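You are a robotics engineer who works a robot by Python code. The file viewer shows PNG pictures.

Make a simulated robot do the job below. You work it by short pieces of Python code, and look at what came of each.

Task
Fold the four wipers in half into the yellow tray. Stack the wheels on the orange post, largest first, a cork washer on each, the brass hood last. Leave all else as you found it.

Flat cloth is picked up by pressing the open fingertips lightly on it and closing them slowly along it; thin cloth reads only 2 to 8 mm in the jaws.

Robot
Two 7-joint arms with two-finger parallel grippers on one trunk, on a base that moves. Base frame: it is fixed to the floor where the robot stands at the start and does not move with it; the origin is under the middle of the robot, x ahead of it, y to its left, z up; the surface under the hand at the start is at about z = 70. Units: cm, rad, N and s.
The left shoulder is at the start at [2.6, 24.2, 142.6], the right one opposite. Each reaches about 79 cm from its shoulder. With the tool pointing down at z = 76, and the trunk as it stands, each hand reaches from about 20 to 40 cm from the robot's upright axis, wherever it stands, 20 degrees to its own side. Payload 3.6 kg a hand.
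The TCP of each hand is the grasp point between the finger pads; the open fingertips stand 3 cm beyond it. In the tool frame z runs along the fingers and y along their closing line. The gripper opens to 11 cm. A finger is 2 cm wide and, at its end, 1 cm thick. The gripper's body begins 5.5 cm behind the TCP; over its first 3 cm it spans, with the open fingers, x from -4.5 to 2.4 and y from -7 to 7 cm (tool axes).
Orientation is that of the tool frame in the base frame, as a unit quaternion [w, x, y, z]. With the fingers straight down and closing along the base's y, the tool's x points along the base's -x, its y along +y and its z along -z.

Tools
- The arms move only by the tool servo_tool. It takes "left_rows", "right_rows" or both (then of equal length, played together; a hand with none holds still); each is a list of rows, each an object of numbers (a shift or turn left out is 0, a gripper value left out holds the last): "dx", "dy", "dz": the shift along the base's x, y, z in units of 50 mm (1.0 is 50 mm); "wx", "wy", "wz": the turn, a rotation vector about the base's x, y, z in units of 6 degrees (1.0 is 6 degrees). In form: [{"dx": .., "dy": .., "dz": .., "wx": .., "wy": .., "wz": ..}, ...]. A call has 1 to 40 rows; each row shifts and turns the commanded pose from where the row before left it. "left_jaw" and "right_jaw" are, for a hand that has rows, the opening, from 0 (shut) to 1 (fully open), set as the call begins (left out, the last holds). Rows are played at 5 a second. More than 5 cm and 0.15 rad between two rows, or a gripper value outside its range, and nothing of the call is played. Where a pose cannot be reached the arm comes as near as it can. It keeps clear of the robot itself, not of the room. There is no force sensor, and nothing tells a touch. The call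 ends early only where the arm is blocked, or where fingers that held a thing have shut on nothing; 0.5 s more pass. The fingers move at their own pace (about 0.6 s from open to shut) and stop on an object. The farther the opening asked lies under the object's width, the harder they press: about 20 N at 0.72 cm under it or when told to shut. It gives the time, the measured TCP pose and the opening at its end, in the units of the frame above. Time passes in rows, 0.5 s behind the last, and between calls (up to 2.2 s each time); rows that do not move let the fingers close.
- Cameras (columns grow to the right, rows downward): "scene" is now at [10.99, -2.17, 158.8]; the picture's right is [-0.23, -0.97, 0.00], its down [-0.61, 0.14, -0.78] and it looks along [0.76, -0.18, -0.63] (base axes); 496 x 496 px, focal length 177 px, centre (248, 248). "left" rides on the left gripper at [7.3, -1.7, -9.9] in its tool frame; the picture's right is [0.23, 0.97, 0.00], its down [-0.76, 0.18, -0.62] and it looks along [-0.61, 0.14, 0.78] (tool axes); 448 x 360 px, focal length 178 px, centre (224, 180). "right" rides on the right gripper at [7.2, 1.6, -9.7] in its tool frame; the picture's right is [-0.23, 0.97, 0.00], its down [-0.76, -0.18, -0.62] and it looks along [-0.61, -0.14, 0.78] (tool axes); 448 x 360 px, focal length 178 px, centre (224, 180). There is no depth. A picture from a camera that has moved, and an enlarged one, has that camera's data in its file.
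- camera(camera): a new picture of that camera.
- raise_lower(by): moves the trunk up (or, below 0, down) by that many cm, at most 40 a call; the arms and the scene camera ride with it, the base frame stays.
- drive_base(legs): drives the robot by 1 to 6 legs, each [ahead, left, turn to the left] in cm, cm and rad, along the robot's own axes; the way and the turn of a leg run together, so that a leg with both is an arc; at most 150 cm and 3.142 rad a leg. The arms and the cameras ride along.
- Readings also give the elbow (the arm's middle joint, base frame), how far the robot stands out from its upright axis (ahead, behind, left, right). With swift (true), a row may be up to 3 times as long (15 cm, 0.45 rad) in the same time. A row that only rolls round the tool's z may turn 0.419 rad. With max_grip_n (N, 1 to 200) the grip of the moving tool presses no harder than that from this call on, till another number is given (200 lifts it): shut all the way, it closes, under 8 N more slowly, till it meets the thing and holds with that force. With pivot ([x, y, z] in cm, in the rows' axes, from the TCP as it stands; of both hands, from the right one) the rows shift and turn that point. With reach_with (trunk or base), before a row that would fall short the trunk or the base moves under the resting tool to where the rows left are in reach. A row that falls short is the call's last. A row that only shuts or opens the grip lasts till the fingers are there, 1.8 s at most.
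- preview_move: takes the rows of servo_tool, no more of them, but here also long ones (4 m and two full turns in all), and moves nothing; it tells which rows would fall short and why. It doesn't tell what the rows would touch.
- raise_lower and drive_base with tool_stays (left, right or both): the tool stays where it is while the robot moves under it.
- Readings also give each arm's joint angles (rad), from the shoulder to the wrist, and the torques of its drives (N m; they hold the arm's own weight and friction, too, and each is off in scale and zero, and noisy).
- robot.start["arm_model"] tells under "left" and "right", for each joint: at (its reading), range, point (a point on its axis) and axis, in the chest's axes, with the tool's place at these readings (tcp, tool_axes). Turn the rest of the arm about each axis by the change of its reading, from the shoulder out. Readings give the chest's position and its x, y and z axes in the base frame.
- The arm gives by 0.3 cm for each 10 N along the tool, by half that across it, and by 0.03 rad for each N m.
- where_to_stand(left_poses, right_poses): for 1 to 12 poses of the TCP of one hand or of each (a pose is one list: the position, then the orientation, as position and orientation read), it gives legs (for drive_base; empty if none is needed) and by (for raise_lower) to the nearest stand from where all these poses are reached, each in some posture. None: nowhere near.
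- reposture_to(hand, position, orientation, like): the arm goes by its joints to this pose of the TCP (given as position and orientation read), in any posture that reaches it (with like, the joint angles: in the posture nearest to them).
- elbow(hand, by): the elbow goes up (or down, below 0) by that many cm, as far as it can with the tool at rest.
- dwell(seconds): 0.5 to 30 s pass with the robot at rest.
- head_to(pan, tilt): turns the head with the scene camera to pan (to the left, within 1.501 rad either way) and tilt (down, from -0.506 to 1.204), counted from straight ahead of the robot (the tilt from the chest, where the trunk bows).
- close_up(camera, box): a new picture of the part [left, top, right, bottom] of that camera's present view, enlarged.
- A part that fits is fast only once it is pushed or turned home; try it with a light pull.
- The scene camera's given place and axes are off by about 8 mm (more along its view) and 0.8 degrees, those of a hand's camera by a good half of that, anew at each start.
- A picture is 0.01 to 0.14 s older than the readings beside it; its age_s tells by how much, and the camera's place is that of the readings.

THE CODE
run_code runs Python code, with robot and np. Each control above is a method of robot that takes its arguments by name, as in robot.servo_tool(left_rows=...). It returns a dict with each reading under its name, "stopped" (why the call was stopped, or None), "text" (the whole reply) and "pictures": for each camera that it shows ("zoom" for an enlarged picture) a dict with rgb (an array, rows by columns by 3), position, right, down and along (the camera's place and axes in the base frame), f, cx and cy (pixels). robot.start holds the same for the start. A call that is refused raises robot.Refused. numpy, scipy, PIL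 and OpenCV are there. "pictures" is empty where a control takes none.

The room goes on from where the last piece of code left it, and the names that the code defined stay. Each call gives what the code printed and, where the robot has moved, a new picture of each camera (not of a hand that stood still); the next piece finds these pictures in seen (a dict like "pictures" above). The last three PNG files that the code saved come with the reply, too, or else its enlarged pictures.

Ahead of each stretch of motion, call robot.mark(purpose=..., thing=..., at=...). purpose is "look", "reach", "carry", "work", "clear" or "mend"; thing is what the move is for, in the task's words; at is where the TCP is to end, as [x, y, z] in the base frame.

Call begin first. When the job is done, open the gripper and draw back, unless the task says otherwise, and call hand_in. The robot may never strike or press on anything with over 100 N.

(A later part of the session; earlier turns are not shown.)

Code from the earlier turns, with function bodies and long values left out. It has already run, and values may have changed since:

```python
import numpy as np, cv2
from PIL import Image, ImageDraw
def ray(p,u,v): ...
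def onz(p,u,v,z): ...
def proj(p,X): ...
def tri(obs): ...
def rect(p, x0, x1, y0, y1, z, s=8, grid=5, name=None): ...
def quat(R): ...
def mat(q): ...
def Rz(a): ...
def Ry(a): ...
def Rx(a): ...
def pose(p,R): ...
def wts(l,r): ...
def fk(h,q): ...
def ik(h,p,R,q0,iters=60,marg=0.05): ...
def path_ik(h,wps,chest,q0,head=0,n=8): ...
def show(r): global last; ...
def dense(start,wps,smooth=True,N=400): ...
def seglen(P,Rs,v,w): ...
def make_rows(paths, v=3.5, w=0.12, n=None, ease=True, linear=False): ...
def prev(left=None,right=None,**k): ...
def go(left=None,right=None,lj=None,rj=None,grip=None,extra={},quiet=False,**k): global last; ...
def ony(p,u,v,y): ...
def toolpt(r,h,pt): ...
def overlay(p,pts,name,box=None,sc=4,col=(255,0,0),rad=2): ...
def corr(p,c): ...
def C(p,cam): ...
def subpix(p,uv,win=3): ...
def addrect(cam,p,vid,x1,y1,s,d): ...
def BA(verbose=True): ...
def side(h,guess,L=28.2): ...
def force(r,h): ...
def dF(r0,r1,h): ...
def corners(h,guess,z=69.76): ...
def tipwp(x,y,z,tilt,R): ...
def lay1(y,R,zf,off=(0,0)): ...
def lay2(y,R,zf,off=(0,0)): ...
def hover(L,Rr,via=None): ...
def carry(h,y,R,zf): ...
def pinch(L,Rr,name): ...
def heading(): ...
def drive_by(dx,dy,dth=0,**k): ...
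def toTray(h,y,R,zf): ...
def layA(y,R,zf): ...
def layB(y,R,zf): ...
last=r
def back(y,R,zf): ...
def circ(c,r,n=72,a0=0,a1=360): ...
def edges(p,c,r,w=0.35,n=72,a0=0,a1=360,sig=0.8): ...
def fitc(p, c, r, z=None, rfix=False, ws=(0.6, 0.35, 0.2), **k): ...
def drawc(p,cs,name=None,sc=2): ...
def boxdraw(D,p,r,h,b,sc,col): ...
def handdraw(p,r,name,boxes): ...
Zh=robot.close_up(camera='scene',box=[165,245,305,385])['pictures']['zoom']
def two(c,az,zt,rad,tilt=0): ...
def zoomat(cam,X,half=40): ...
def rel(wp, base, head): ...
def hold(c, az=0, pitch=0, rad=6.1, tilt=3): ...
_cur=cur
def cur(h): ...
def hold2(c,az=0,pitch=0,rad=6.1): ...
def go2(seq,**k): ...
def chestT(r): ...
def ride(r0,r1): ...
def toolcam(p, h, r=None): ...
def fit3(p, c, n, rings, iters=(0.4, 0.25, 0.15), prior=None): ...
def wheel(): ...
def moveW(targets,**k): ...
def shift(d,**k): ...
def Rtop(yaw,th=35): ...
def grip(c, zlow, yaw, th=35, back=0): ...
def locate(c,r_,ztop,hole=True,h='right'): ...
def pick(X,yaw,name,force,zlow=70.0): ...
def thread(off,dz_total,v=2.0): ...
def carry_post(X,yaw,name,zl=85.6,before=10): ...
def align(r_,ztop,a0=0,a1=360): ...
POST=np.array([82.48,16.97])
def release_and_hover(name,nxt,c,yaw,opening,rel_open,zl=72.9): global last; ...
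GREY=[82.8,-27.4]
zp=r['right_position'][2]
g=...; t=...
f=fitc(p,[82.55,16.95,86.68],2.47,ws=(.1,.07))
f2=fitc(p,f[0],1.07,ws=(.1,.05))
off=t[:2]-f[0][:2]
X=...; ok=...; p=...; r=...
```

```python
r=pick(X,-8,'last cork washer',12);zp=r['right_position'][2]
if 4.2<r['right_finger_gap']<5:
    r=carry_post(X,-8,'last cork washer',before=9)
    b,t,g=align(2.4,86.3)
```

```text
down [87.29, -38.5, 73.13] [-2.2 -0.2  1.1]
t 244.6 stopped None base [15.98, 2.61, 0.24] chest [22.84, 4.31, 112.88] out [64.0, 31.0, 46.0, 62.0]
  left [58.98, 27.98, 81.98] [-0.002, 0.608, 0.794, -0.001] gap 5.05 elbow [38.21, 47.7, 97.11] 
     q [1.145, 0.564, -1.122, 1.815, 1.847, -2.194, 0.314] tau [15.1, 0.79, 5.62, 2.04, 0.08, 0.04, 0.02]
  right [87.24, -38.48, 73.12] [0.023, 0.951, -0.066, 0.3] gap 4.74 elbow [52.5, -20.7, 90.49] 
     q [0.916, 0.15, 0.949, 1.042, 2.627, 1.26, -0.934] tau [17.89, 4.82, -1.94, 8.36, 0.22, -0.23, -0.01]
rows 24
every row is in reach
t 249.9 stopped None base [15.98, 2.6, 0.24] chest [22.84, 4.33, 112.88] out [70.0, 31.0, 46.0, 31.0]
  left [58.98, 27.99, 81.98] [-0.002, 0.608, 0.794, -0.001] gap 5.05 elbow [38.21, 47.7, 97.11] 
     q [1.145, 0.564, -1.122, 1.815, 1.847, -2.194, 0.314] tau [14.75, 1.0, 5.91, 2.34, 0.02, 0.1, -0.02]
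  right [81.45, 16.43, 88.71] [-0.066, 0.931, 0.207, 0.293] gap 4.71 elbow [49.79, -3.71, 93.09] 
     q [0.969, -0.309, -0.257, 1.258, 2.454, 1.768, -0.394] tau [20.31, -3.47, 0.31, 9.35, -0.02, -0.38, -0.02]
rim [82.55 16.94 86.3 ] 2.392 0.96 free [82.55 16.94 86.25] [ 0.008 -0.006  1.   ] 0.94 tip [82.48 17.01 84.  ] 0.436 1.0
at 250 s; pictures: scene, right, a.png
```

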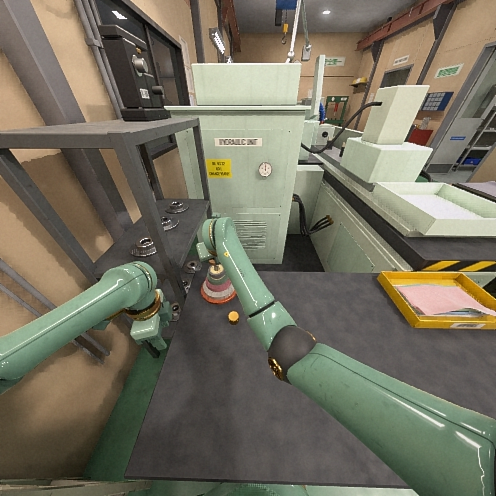

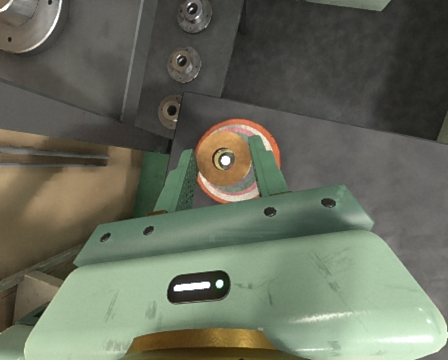

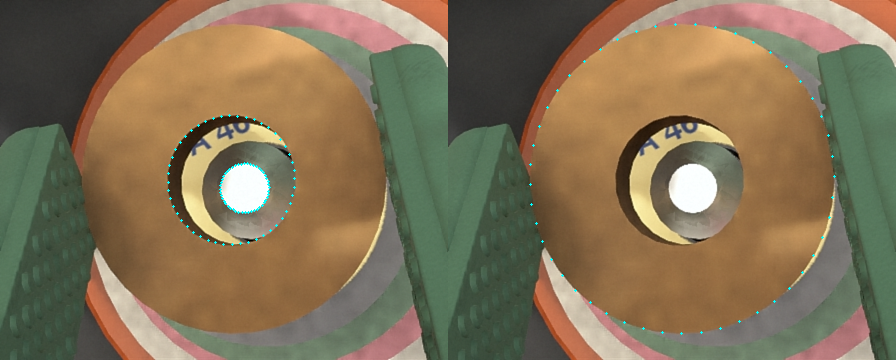

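```python
def thread_short(off,dz):
    P,R=_cur('right');r0=last;o=np.array([off[0],off[1],0])
    r=go(right=[(P+o+[0,0,-1.0],R),(P+o+[0,0,-dz],R)],n=4,ease=False)
    dev=_cur('right')[0]-(P+o+[0,0,-dz]);print('threaded',dF(r0,r,'right'),np.round(dev,2));return dev[2]<0.25 and not r['stopped']
ok=thread_short(t[:2]-g[0][:2],last['right_position'][2]-(zp+11.63))
HOOD=[69.2,10.1]
if ok:
    r=release_and_hover('last cork washer','brass hood',HOOD,25,6.5,6.5,zl=73.6)
    p=zoomat('right',[*HOOD,72.1],40);f=fitc(p,[*HOOD,71.95],1.8,ws=(.45,.25,.12));print(f)
    drawc(p,[(f[0],f[1])],'a.png')
    p=zoomat('scene',[82.5,17,77],42);Image.fromarray(p['rgb']).resize((992,992),Image.BICUBIC).save('b.png')
```

```text
t 251.0 stopped None base [15.98, 2.61, 0.24] chest [22.83, 4.32, 112.89] out [70.0, 31.0, 46.0, 31.0]
  left [58.98, 27.99, 81.99] [-0.002, 0.608, 0.794, -0.001] gap 5.05 elbow [38.21, 47.7, 97.11] 
     q [1.143, 0.564, -1.122, 1.815, 1.847, -2.194, 0.314] tau [15.01, 0.88, 5.99, 2.27, 0.03, 0.08, 0.0]
  right [81.38, 16.54, 84.8] [-0.065, 0.931, 0.206, 0.294] gap 4.74 elbow [48.5, -3.59, 91.98] 
     q [0.911, -0.323, -0.229, 1.208, 2.475, 1.625, -0.349] tau [19.26, -4.31, -0.31, 8.77, 0.03, -0.23, 0.02]
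threaded [ 0.5 -1.1  1.4] [0.   0.05 0.05]
gap 6.51
rows 10
every row is in reach
t 254.3 stopped None base [15.98, 2.61, 0.24] chest [22.83, 4.32, 112.9] out [56.0, 31.0, 46.0, 30.0]
  left [58.98, 27.99, 81.98] [-0.002, 0.608, 0.794, -0.001] gap 5.05 elbow [38.21, 47.7, 97.11] 
     q [1.143, 0.564, -1.122, 1.815, 1.847, -2.194, 0.314] tau [14.73, 0.69, 6.27, 2.14, 0.08, 0.06, -0.01]
  right [68.11, 9.6, 76.69] [-0.067, 0.931, 0.206, 0.293] gap 6.51 elbow [36.7, -11.91, 82.6] 
     q [0.377, -0.127, -0.429, 1.803, 2.452, 1.695, -0.309] tau [12.86, -3.71, 0.15, 9.29, -0.14, -0.38, 0.02]
(array([69.0054988 , 10.24020196, 71.95      ]), np.float64(1.6880586461805953), 1.0, 72)
at 254 s; pictures: scene, right, a.png, b.png
```

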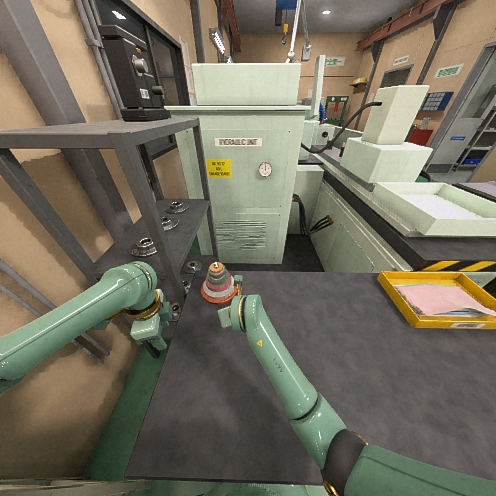

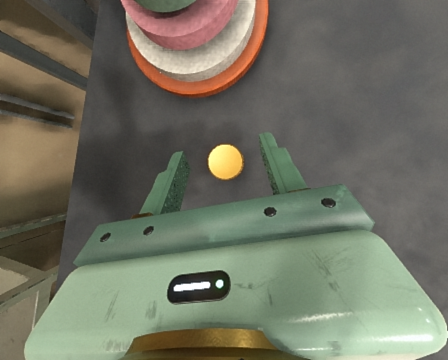

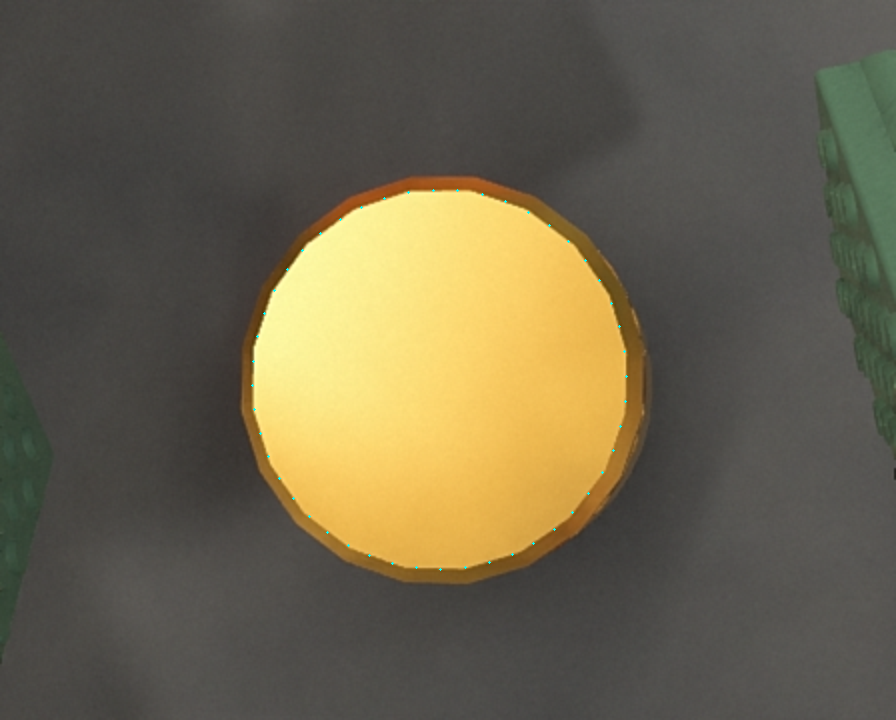

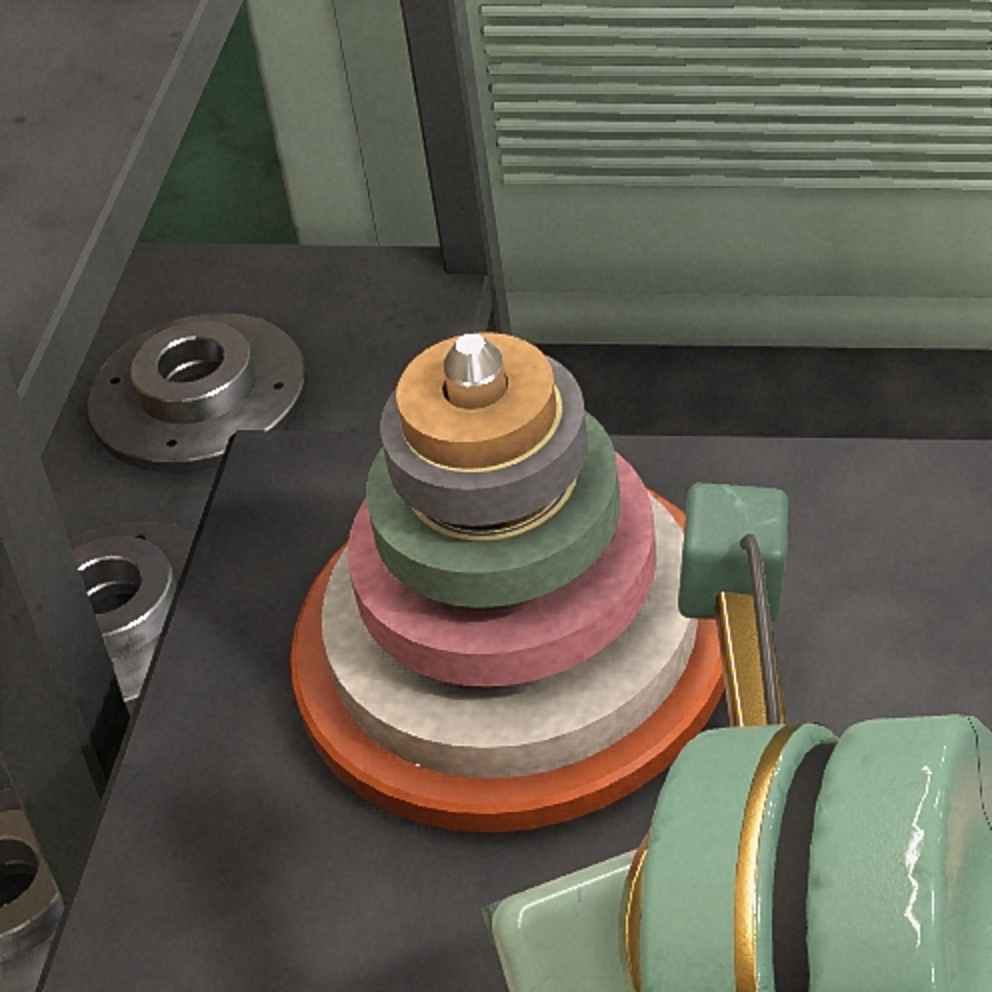

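```python
X=f[0];r=pick(X,25,'brass hood',40,zlow=70.4);zp=r['right_position'][2]
if 3.0<r['right_finger_gap']<3.8:
    robot.mark(purpose='carry',thing='brass hood',at=[81.4,16.5,86.3])
    u=(POST-X[:2])/np.linalg.norm(POST-X[:2])
    seq=[grip(X[:2]+u*0.3,75,25),grip(POST-u*8,85.6,25),grip(POST,86.0,25)]
    t_=prev(right=seq,v=3)
    if 'every row' in t_:
        r=go(right=seq,v=3)
        zt_=72.15+r['right_position'][2]-zp
        p=zoomat('right',[*POST,zt_],40);f=fitc(p,[*POST,zt_],1.67,ws=(.3,.12,.07));print(f)
        drawc(p,[(f[0],f[1])],'a.png')
        p=zoomat('scene',[82.5,17,81],42);Image.fromarray(p['rgb']).resize((992,992),Image.BICUBIC).save('b.png')
```

```text
down [67.94, 9.81, 73.42] [ 2.   1.  -0.9]
t 256.1 stopped None base [15.98, 2.61, 0.24] chest [22.82, 4.32, 112.91] out [56.0, 31.0, 46.0, 30.0]
  left [58.98, 27.99, 81.98] [-0.002, 0.608, 0.794, -0.001] gap 5.05 elbow [38.21, 47.7, 97.11] 
     q [1.143, 0.564, -1.122, 1.815, 1.847, -2.194, 0.314] tau [14.81, 0.75, 5.73, 2.27, 0.01, 0.06, 0.05]
  right [67.98, 9.82, 73.51] [-0.063, 0.932, 0.207, 0.292] gap 3.6 elbow [35.7, -11.8, 82.49] 
     q [0.344, -0.141, -0.417, 1.723, 2.48, 1.56, -0.258] tau [9.89, -3.94, -0.16, 8.77, 0.06, -0.17, 0.01]
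rows 10
every row is in reach
t 258.6 stopped None base [15.98, 2.6, 0.24] chest [22.87, 4.33, 112.84] out [70.0, 31.0, 46.0, 31.0]
  left [58.99, 27.99, 81.97] [-0.002, 0.608, 0.794, -0.001] gap 5.05 elbow [38.21, 47.7, 97.11] 
     q [1.145, 0.564, -1.122, 1.817, 1.848, -2.194, 0.316] tau [14.7, 0.88, 5.93, 2.12, 0.08, 0.04, 0.0]
  right [81.45, 16.48, 89.03] [-0.064, 0.931, 0.207, 0.296] gap 3.6 elbow [49.91, -3.79, 93.2] 
     q [0.974, -0.302, -0.271, 1.265, 2.456, 1.775, -0.386] tau [21.62, -3.58, 0.09, 10.34, -0.14, -0.59, 0.04]
(array([82.44576817, 16.98677341, 87.67      ]), np.float64(1.67671697015684), 1.0, 72)
at 259 s; pictures: scene, right, a.png, b.png
```

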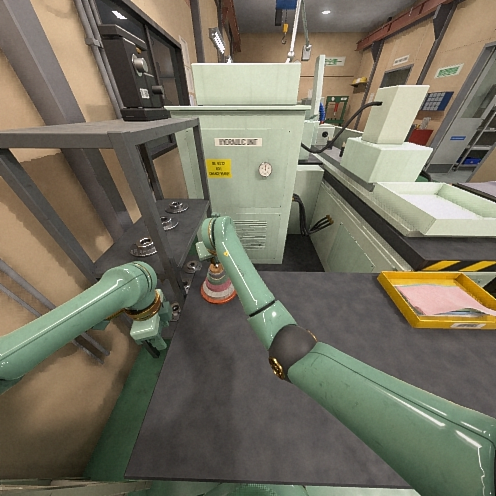

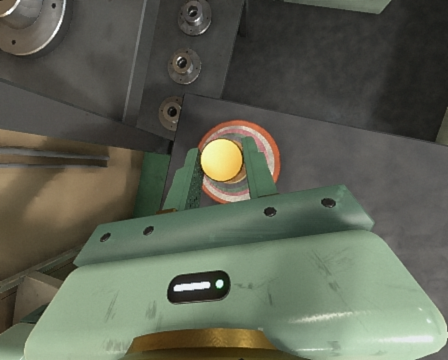

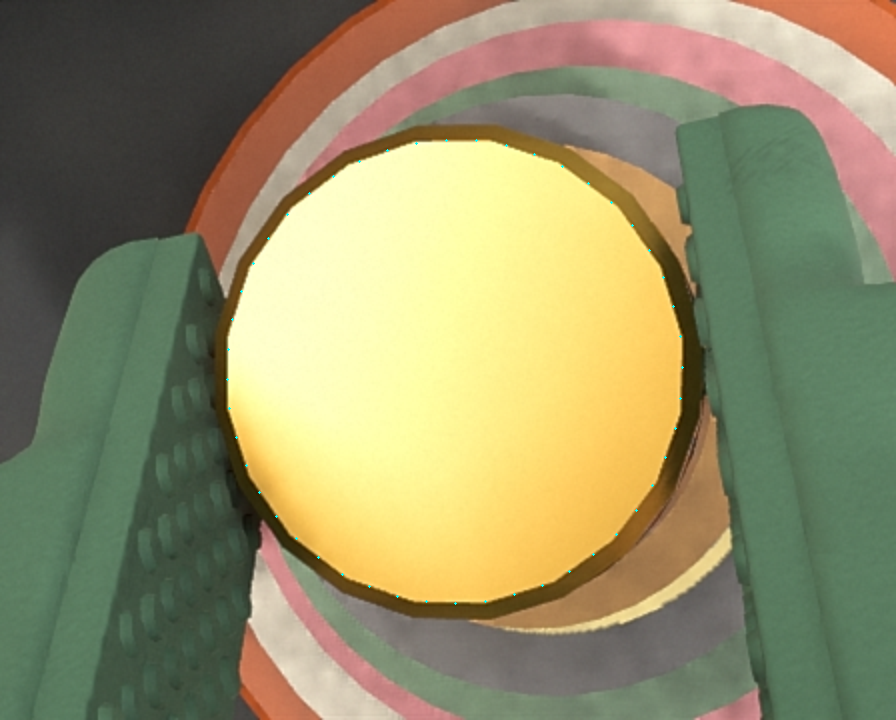

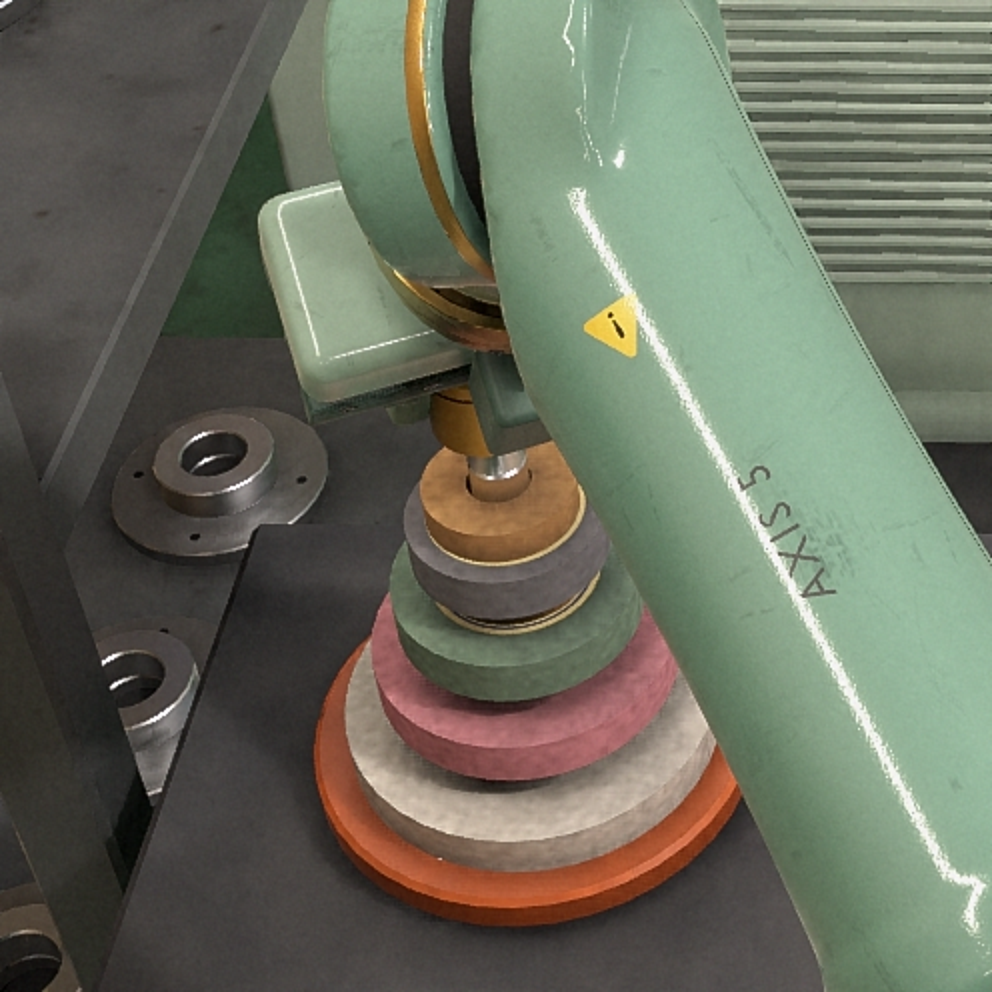

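```python
P,R=_cur('right');r0=last;o=np.array([82.48-f[0][0],17.01-f[0][1],0]);zseat=zp+12.85;print(zseat)
r=go(right=[(P+o+[0,0,zseat+0.25-P[2]],R)],n=4,quiet=True);print(r['right_position'],dF(r0,r,'right'))
r=robot.servo_tool(right_rows=[dict(dz=-0.25/5),dict(dz=-0.25/5)]);show(r);print(dF(r0,r,'right'))
p=zoomat('scene',[82.5,17,81],42);Image.fromarray(p['rgb']).resize((992,992),Image.BICUBIC).save('b.png')
```

```text
86.36
[81.47, 16.52, 86.56] [ 0.3 -0.3 -0.6]
t 260.4 stopped None base [15.98, 2.6, 0.24] chest [22.84, 4.32, 112.85] out [70.0, 31.0, 46.0, 31.0]
  left [58.97, 27.99, 81.99] [-0.002, 0.608, 0.794, -0.001] gap 5.05 elbow [38.21, 47.7, 97.11] 
     q [1.145, 0.564, -1.122, 1.817, 1.848, -2.194, 0.316] tau [14.72, 0.55, 5.84, 2.43, 0.0, 0.07, 0.0]
  right [81.48, 16.5, 86.3] [-0.064, 0.931, 0.207, 0.296] gap 3.6 elbow [49.09, -3.8, 92.3] 
     q [0.934, -0.311, -0.251, 1.229, 2.473, 1.677, -0.356] tau [19.05, -3.46, 0.27, 8.6, 0.0, -0.4, -0.06]
[-1.7 -1.8  5.1]
at 260 s; pictures: scene, right, b.png
```

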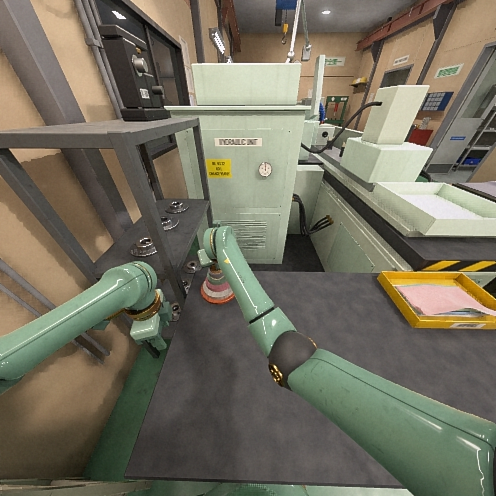

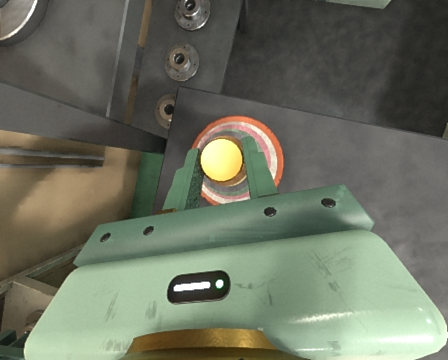

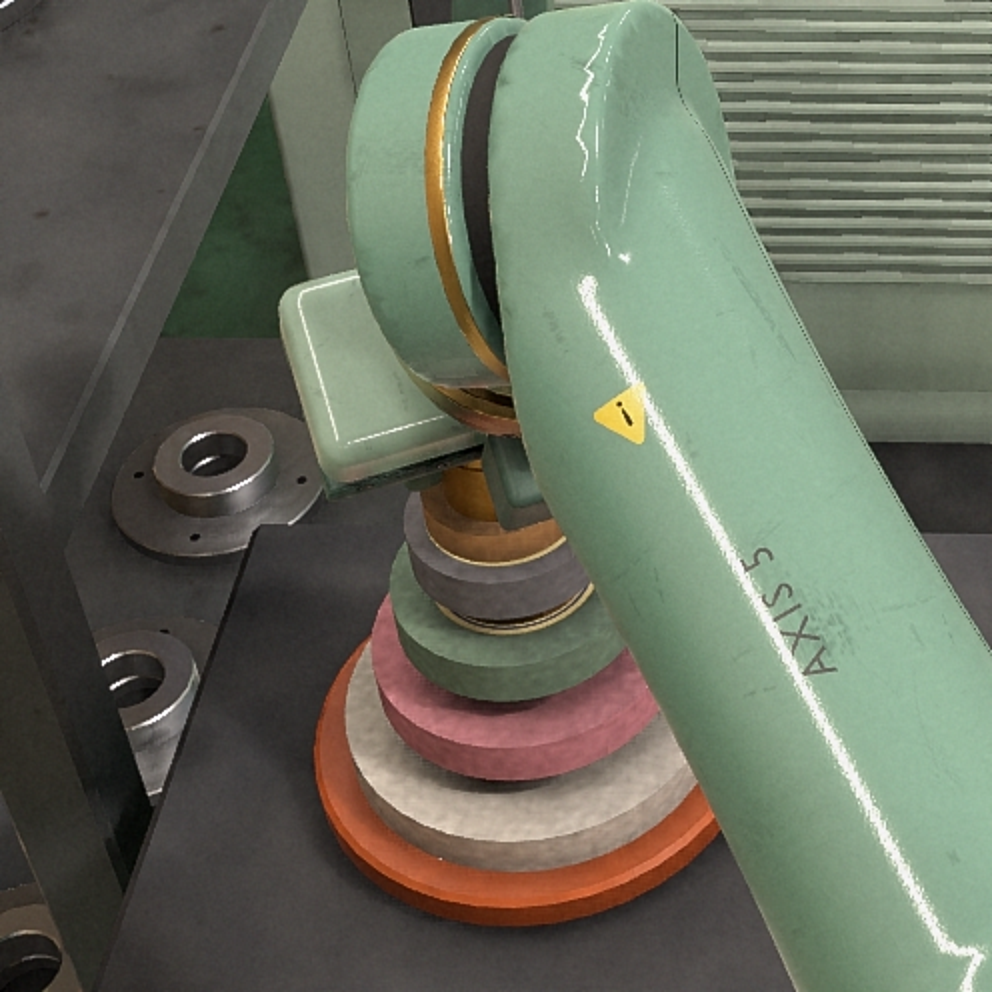

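```python
robot.mark(purpose='work',thing='brass hood',at=[81.5,16.5,86.3])
r=robot.servo_tool(right_rows=[dict(dz=-0.35/5),dict(dz=-0.35/5)]);show(r);print(dF(r0,r,'right'))
zt_=72.15+r['right_position'][2]-zp
p=zoomat('right',[*POST,zt_],40);print(fitc(p,[*POST,zt_],1.67,ws=(.3,.12,.07)))
```

```text
t 261.0 stopped None base [15.98, 2.6, 0.24] chest [22.73, 4.29, 112.89] out [70.0, 31.0, 46.0, 31.0]
  left [58.91, 27.96, 82.03] [-0.001, 0.608, 0.794, 0.0] gap 5.05 elbow [38.21, 47.7, 97.11] 
     q [1.145, 0.564, -1.122, 1.817, 1.847, -2.194, 0.314] tau [14.7, 0.2, 6.04, 1.83, -0.05, 0.06, -0.01]
  right [81.48, 16.51, 86.26] [-0.066, 0.928, 0.206, 0.302] gap 3.6 elbow [48.9, -3.69, 92.19] 
     q [0.927, -0.312, -0.248, 1.23, 2.477, 1.655, -0.351] tau [9.81, -2.73, 0.29, 2.29, 0.16, 0.73, 0.02]
[-4.1 -5.  21.7]
(array([82.51383579, 17.02379271, 84.9       ]), np.float64(1.6798983587250582), 1.0, 72)
at 261 s; pictures: scene, 437_zoom.png
```

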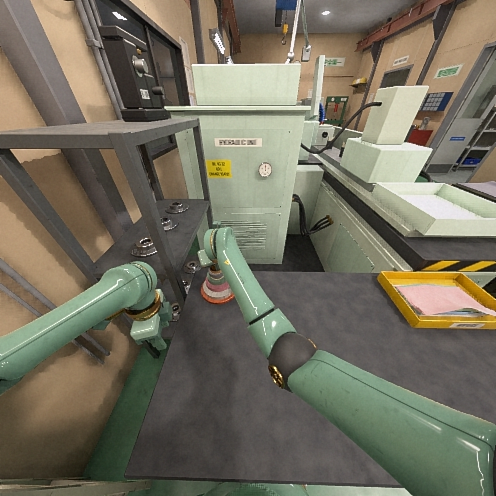

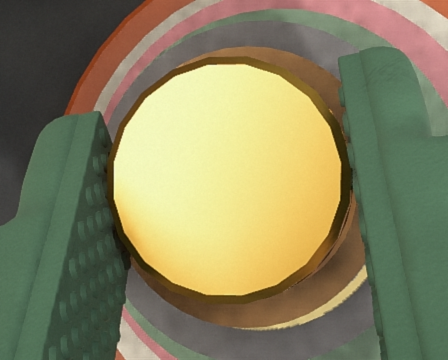

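```python
robot.mark(purpose='clear',thing='brass hood',at=[67,-6,88])
r=robot.servo_tool(right_rows=[dict(dz=0.85/5)]);show(r);print(dF(r0,r,'right'))
r=robot.servo_tool(right_rows=[{}],right_jaw=8/11,max_grip_n=40);last=r
P,R=_cur('right');f_=Rz(25)@np.array([1.,0,0])
seq=[(P-f_*2+[0,0,2.0],R),(P-f_*7+[0,0,3.2],R),([67,-6,87],Rtop(15,30))]
t_=prev(right=seq,v=3)
if 'every row' in t_: r=go(right=seq,v=3)
p=zoomat('scene',[82.5,17,78],42);Image.fromarray(p['rgb']).resize((992,992),Image.BICUBIC).save('a.png')
print('stand',fitc(p,[82.5,16.9,70.8],7.5,ws=(.4,.25,.15),a0=90,a1=300))
pt_=C(robot.close_up(camera='scene',box=[372,228,496,352])['pictures']['zoom'],'scene');Image.fromarray(pt_['rgb']).resize((992,992),Image.BICUBIC).save('b.png')
```

```text
t 261.5 stopped None base [15.98, 2.61, 0.24] chest [22.87, 4.32, 112.87] out [70.0, 31.0, 46.0, 31.0]
  left [59.01, 27.99, 81.96] [-0.002, 0.608, 0.794, -0.001] gap 5.05 elbow [38.21, 47.7, 97.11] 
     q [1.145, 0.564, -1.122, 1.815, 1.847, -2.194, 0.314] tau [14.59, 0.87, 5.77, 2.13, 0.01, 0.08, -0.01]
  right [81.48, 16.49, 86.28] [-0.065, 0.93, 0.206, 0.297] gap 3.6 elbow [49.22, -3.99, 92.3] 
     q [0.934, -0.3, -0.267, 1.234, 2.487, 1.676, -0.344] tau [20.04, -4.27, -0.13, 8.4, -0.12, -0.12, 0.04]
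[ 1.  -0.6  3. ]
rows 12
every row is in reach
t 265.5 stopped None base [15.98, 2.61, 0.24] chest [22.81, 4.3, 112.96] out [54.0, 31.0, 46.0, 37.0]
  left [58.97, 27.98, 81.98] [-0.002, 0.608, 0.794, -0.001] gap 5.05 elbow [38.21, 47.7, 97.11] 
     q [1.141, 0.564, -1.122, 1.813, 1.845, -2.192, 0.312] tau [15.5, 0.73, 5.85, 2.24, 0.06, 0.01, 0.07]
  right [66.99, -5.97, 87.1] [-0.037, 0.958, 0.125, 0.256] gap 7.97 elbow [41.89, -22.3, 83.71] 
     q [0.461, 0.222, -0.264, 2.271, 2.304, 2.524, -0.646] tau [12.42, 1.07, 2.14, 6.66, -0.17, -0.23, -0.02]
stand (array([82.45890448, 17.01974353, 70.8       ]), np.float64(7.487513612245943), 0.9577464788732394, 71)
at 265 s; pictures: scene, right, a.png, b.png
```

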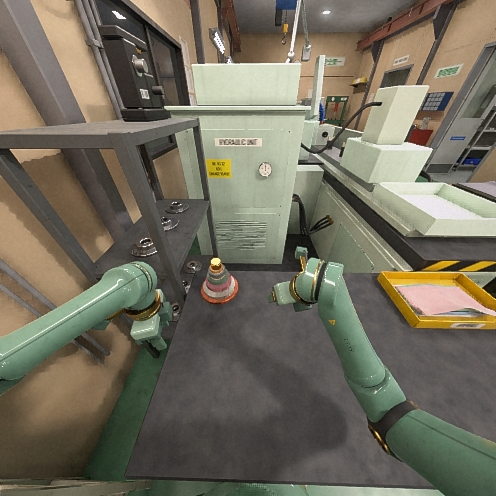

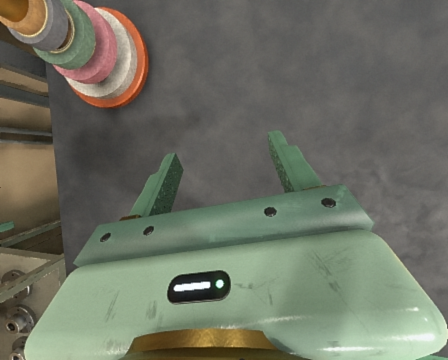

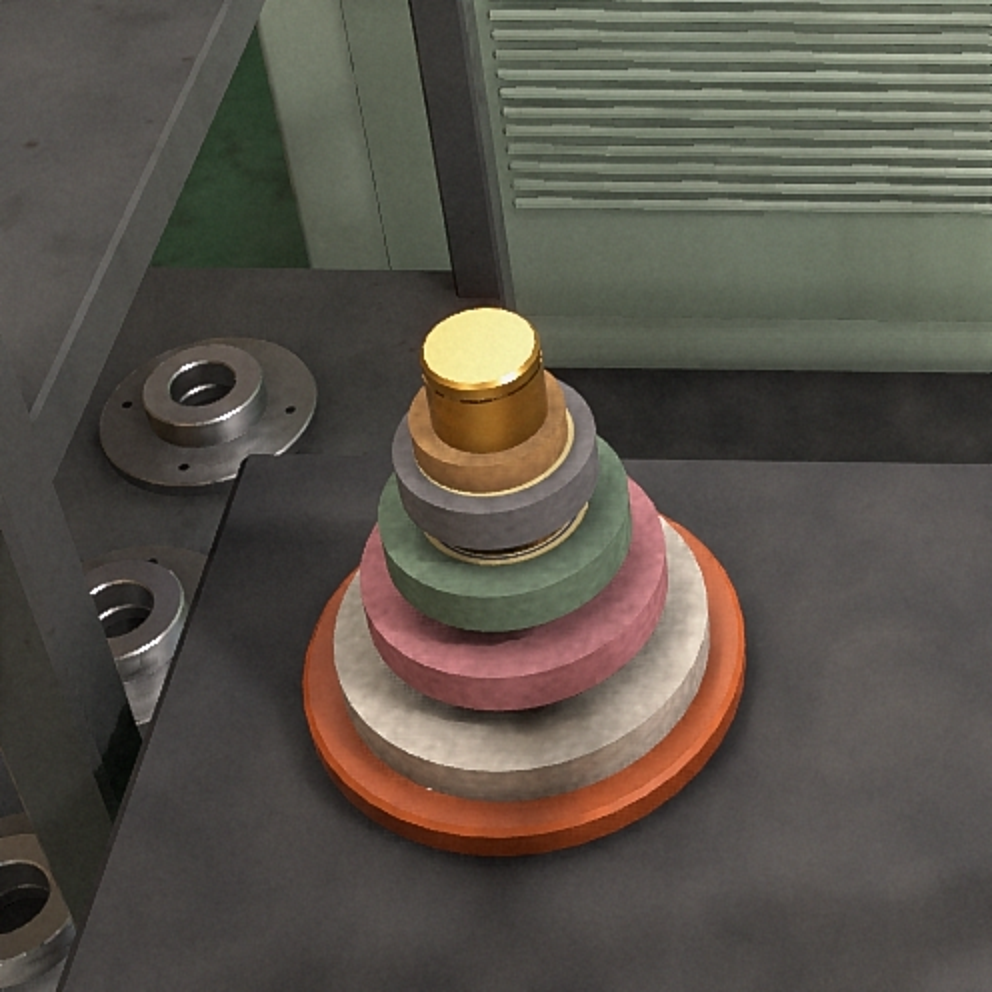

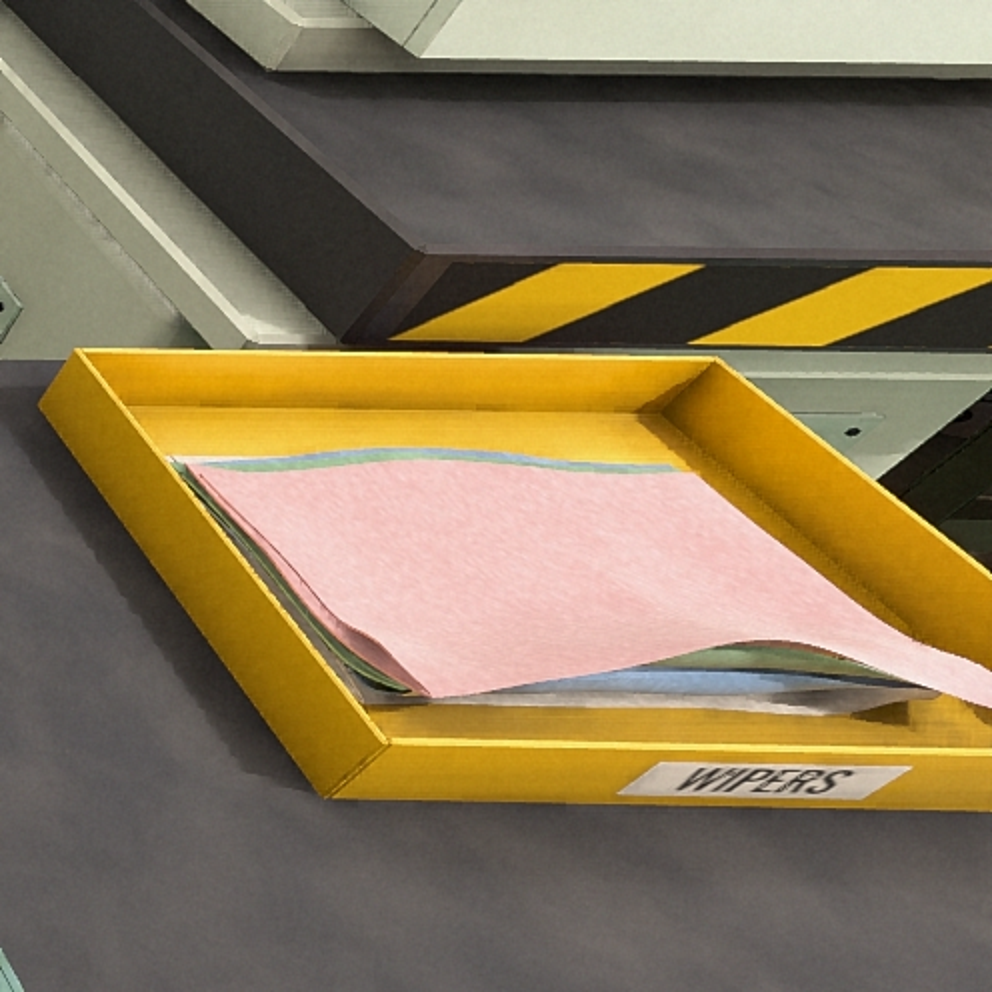

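```python
zh=C(Zh,'scene')
print('hump',tri([(pt_,770/2,640/2),(zh,515/2,422/2)]))
print('tray rim FL',tri([(pt_,77/2,350/2),(zh,168/2,261/2)]),'FR',tri([(pt_,718/2,358/2),(zh,652/2,183/2)]))
print('NL',onz(pt_,388/2,741/2,74))
rect(pt_,62,92,-88,-46,72,s=20,name='r1.png')
```

```text
hump (array([ 72.29413293, -70.29255941,  73.79515976]), [0.14935299822311993, 0.1493529982231414])
tray rim FL (array([ 89.17057674, -50.34593001,  73.85676071]), [0.014375048639555058, 0.014375048639563435]) FR (array([ 88.92645037, -83.13852266,  73.93037794]), [0.15952112820432143, 0.15952112820434936])
NL [ 67.39598145 -50.33962398  74.        ]
at 265 s; pictures: r1.png
```

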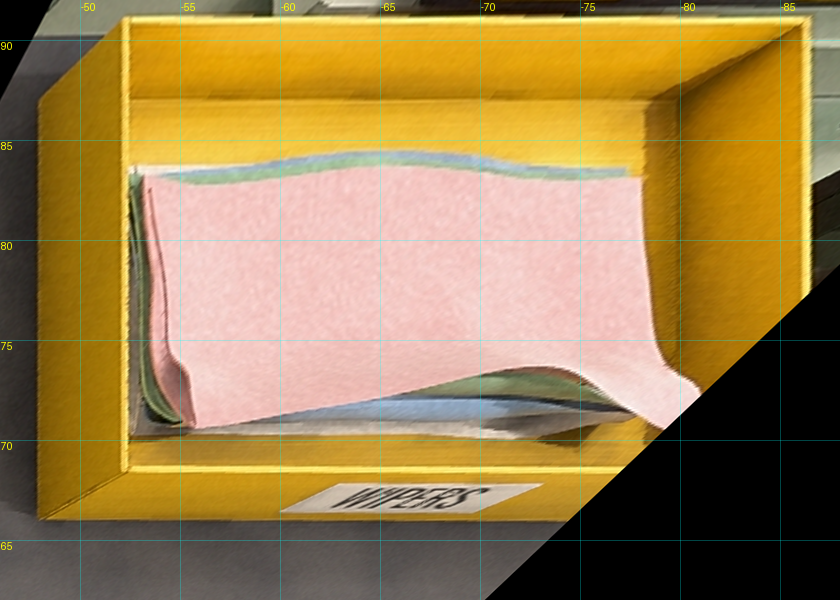

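Request:
hand_in()

```text
Handed in.
```

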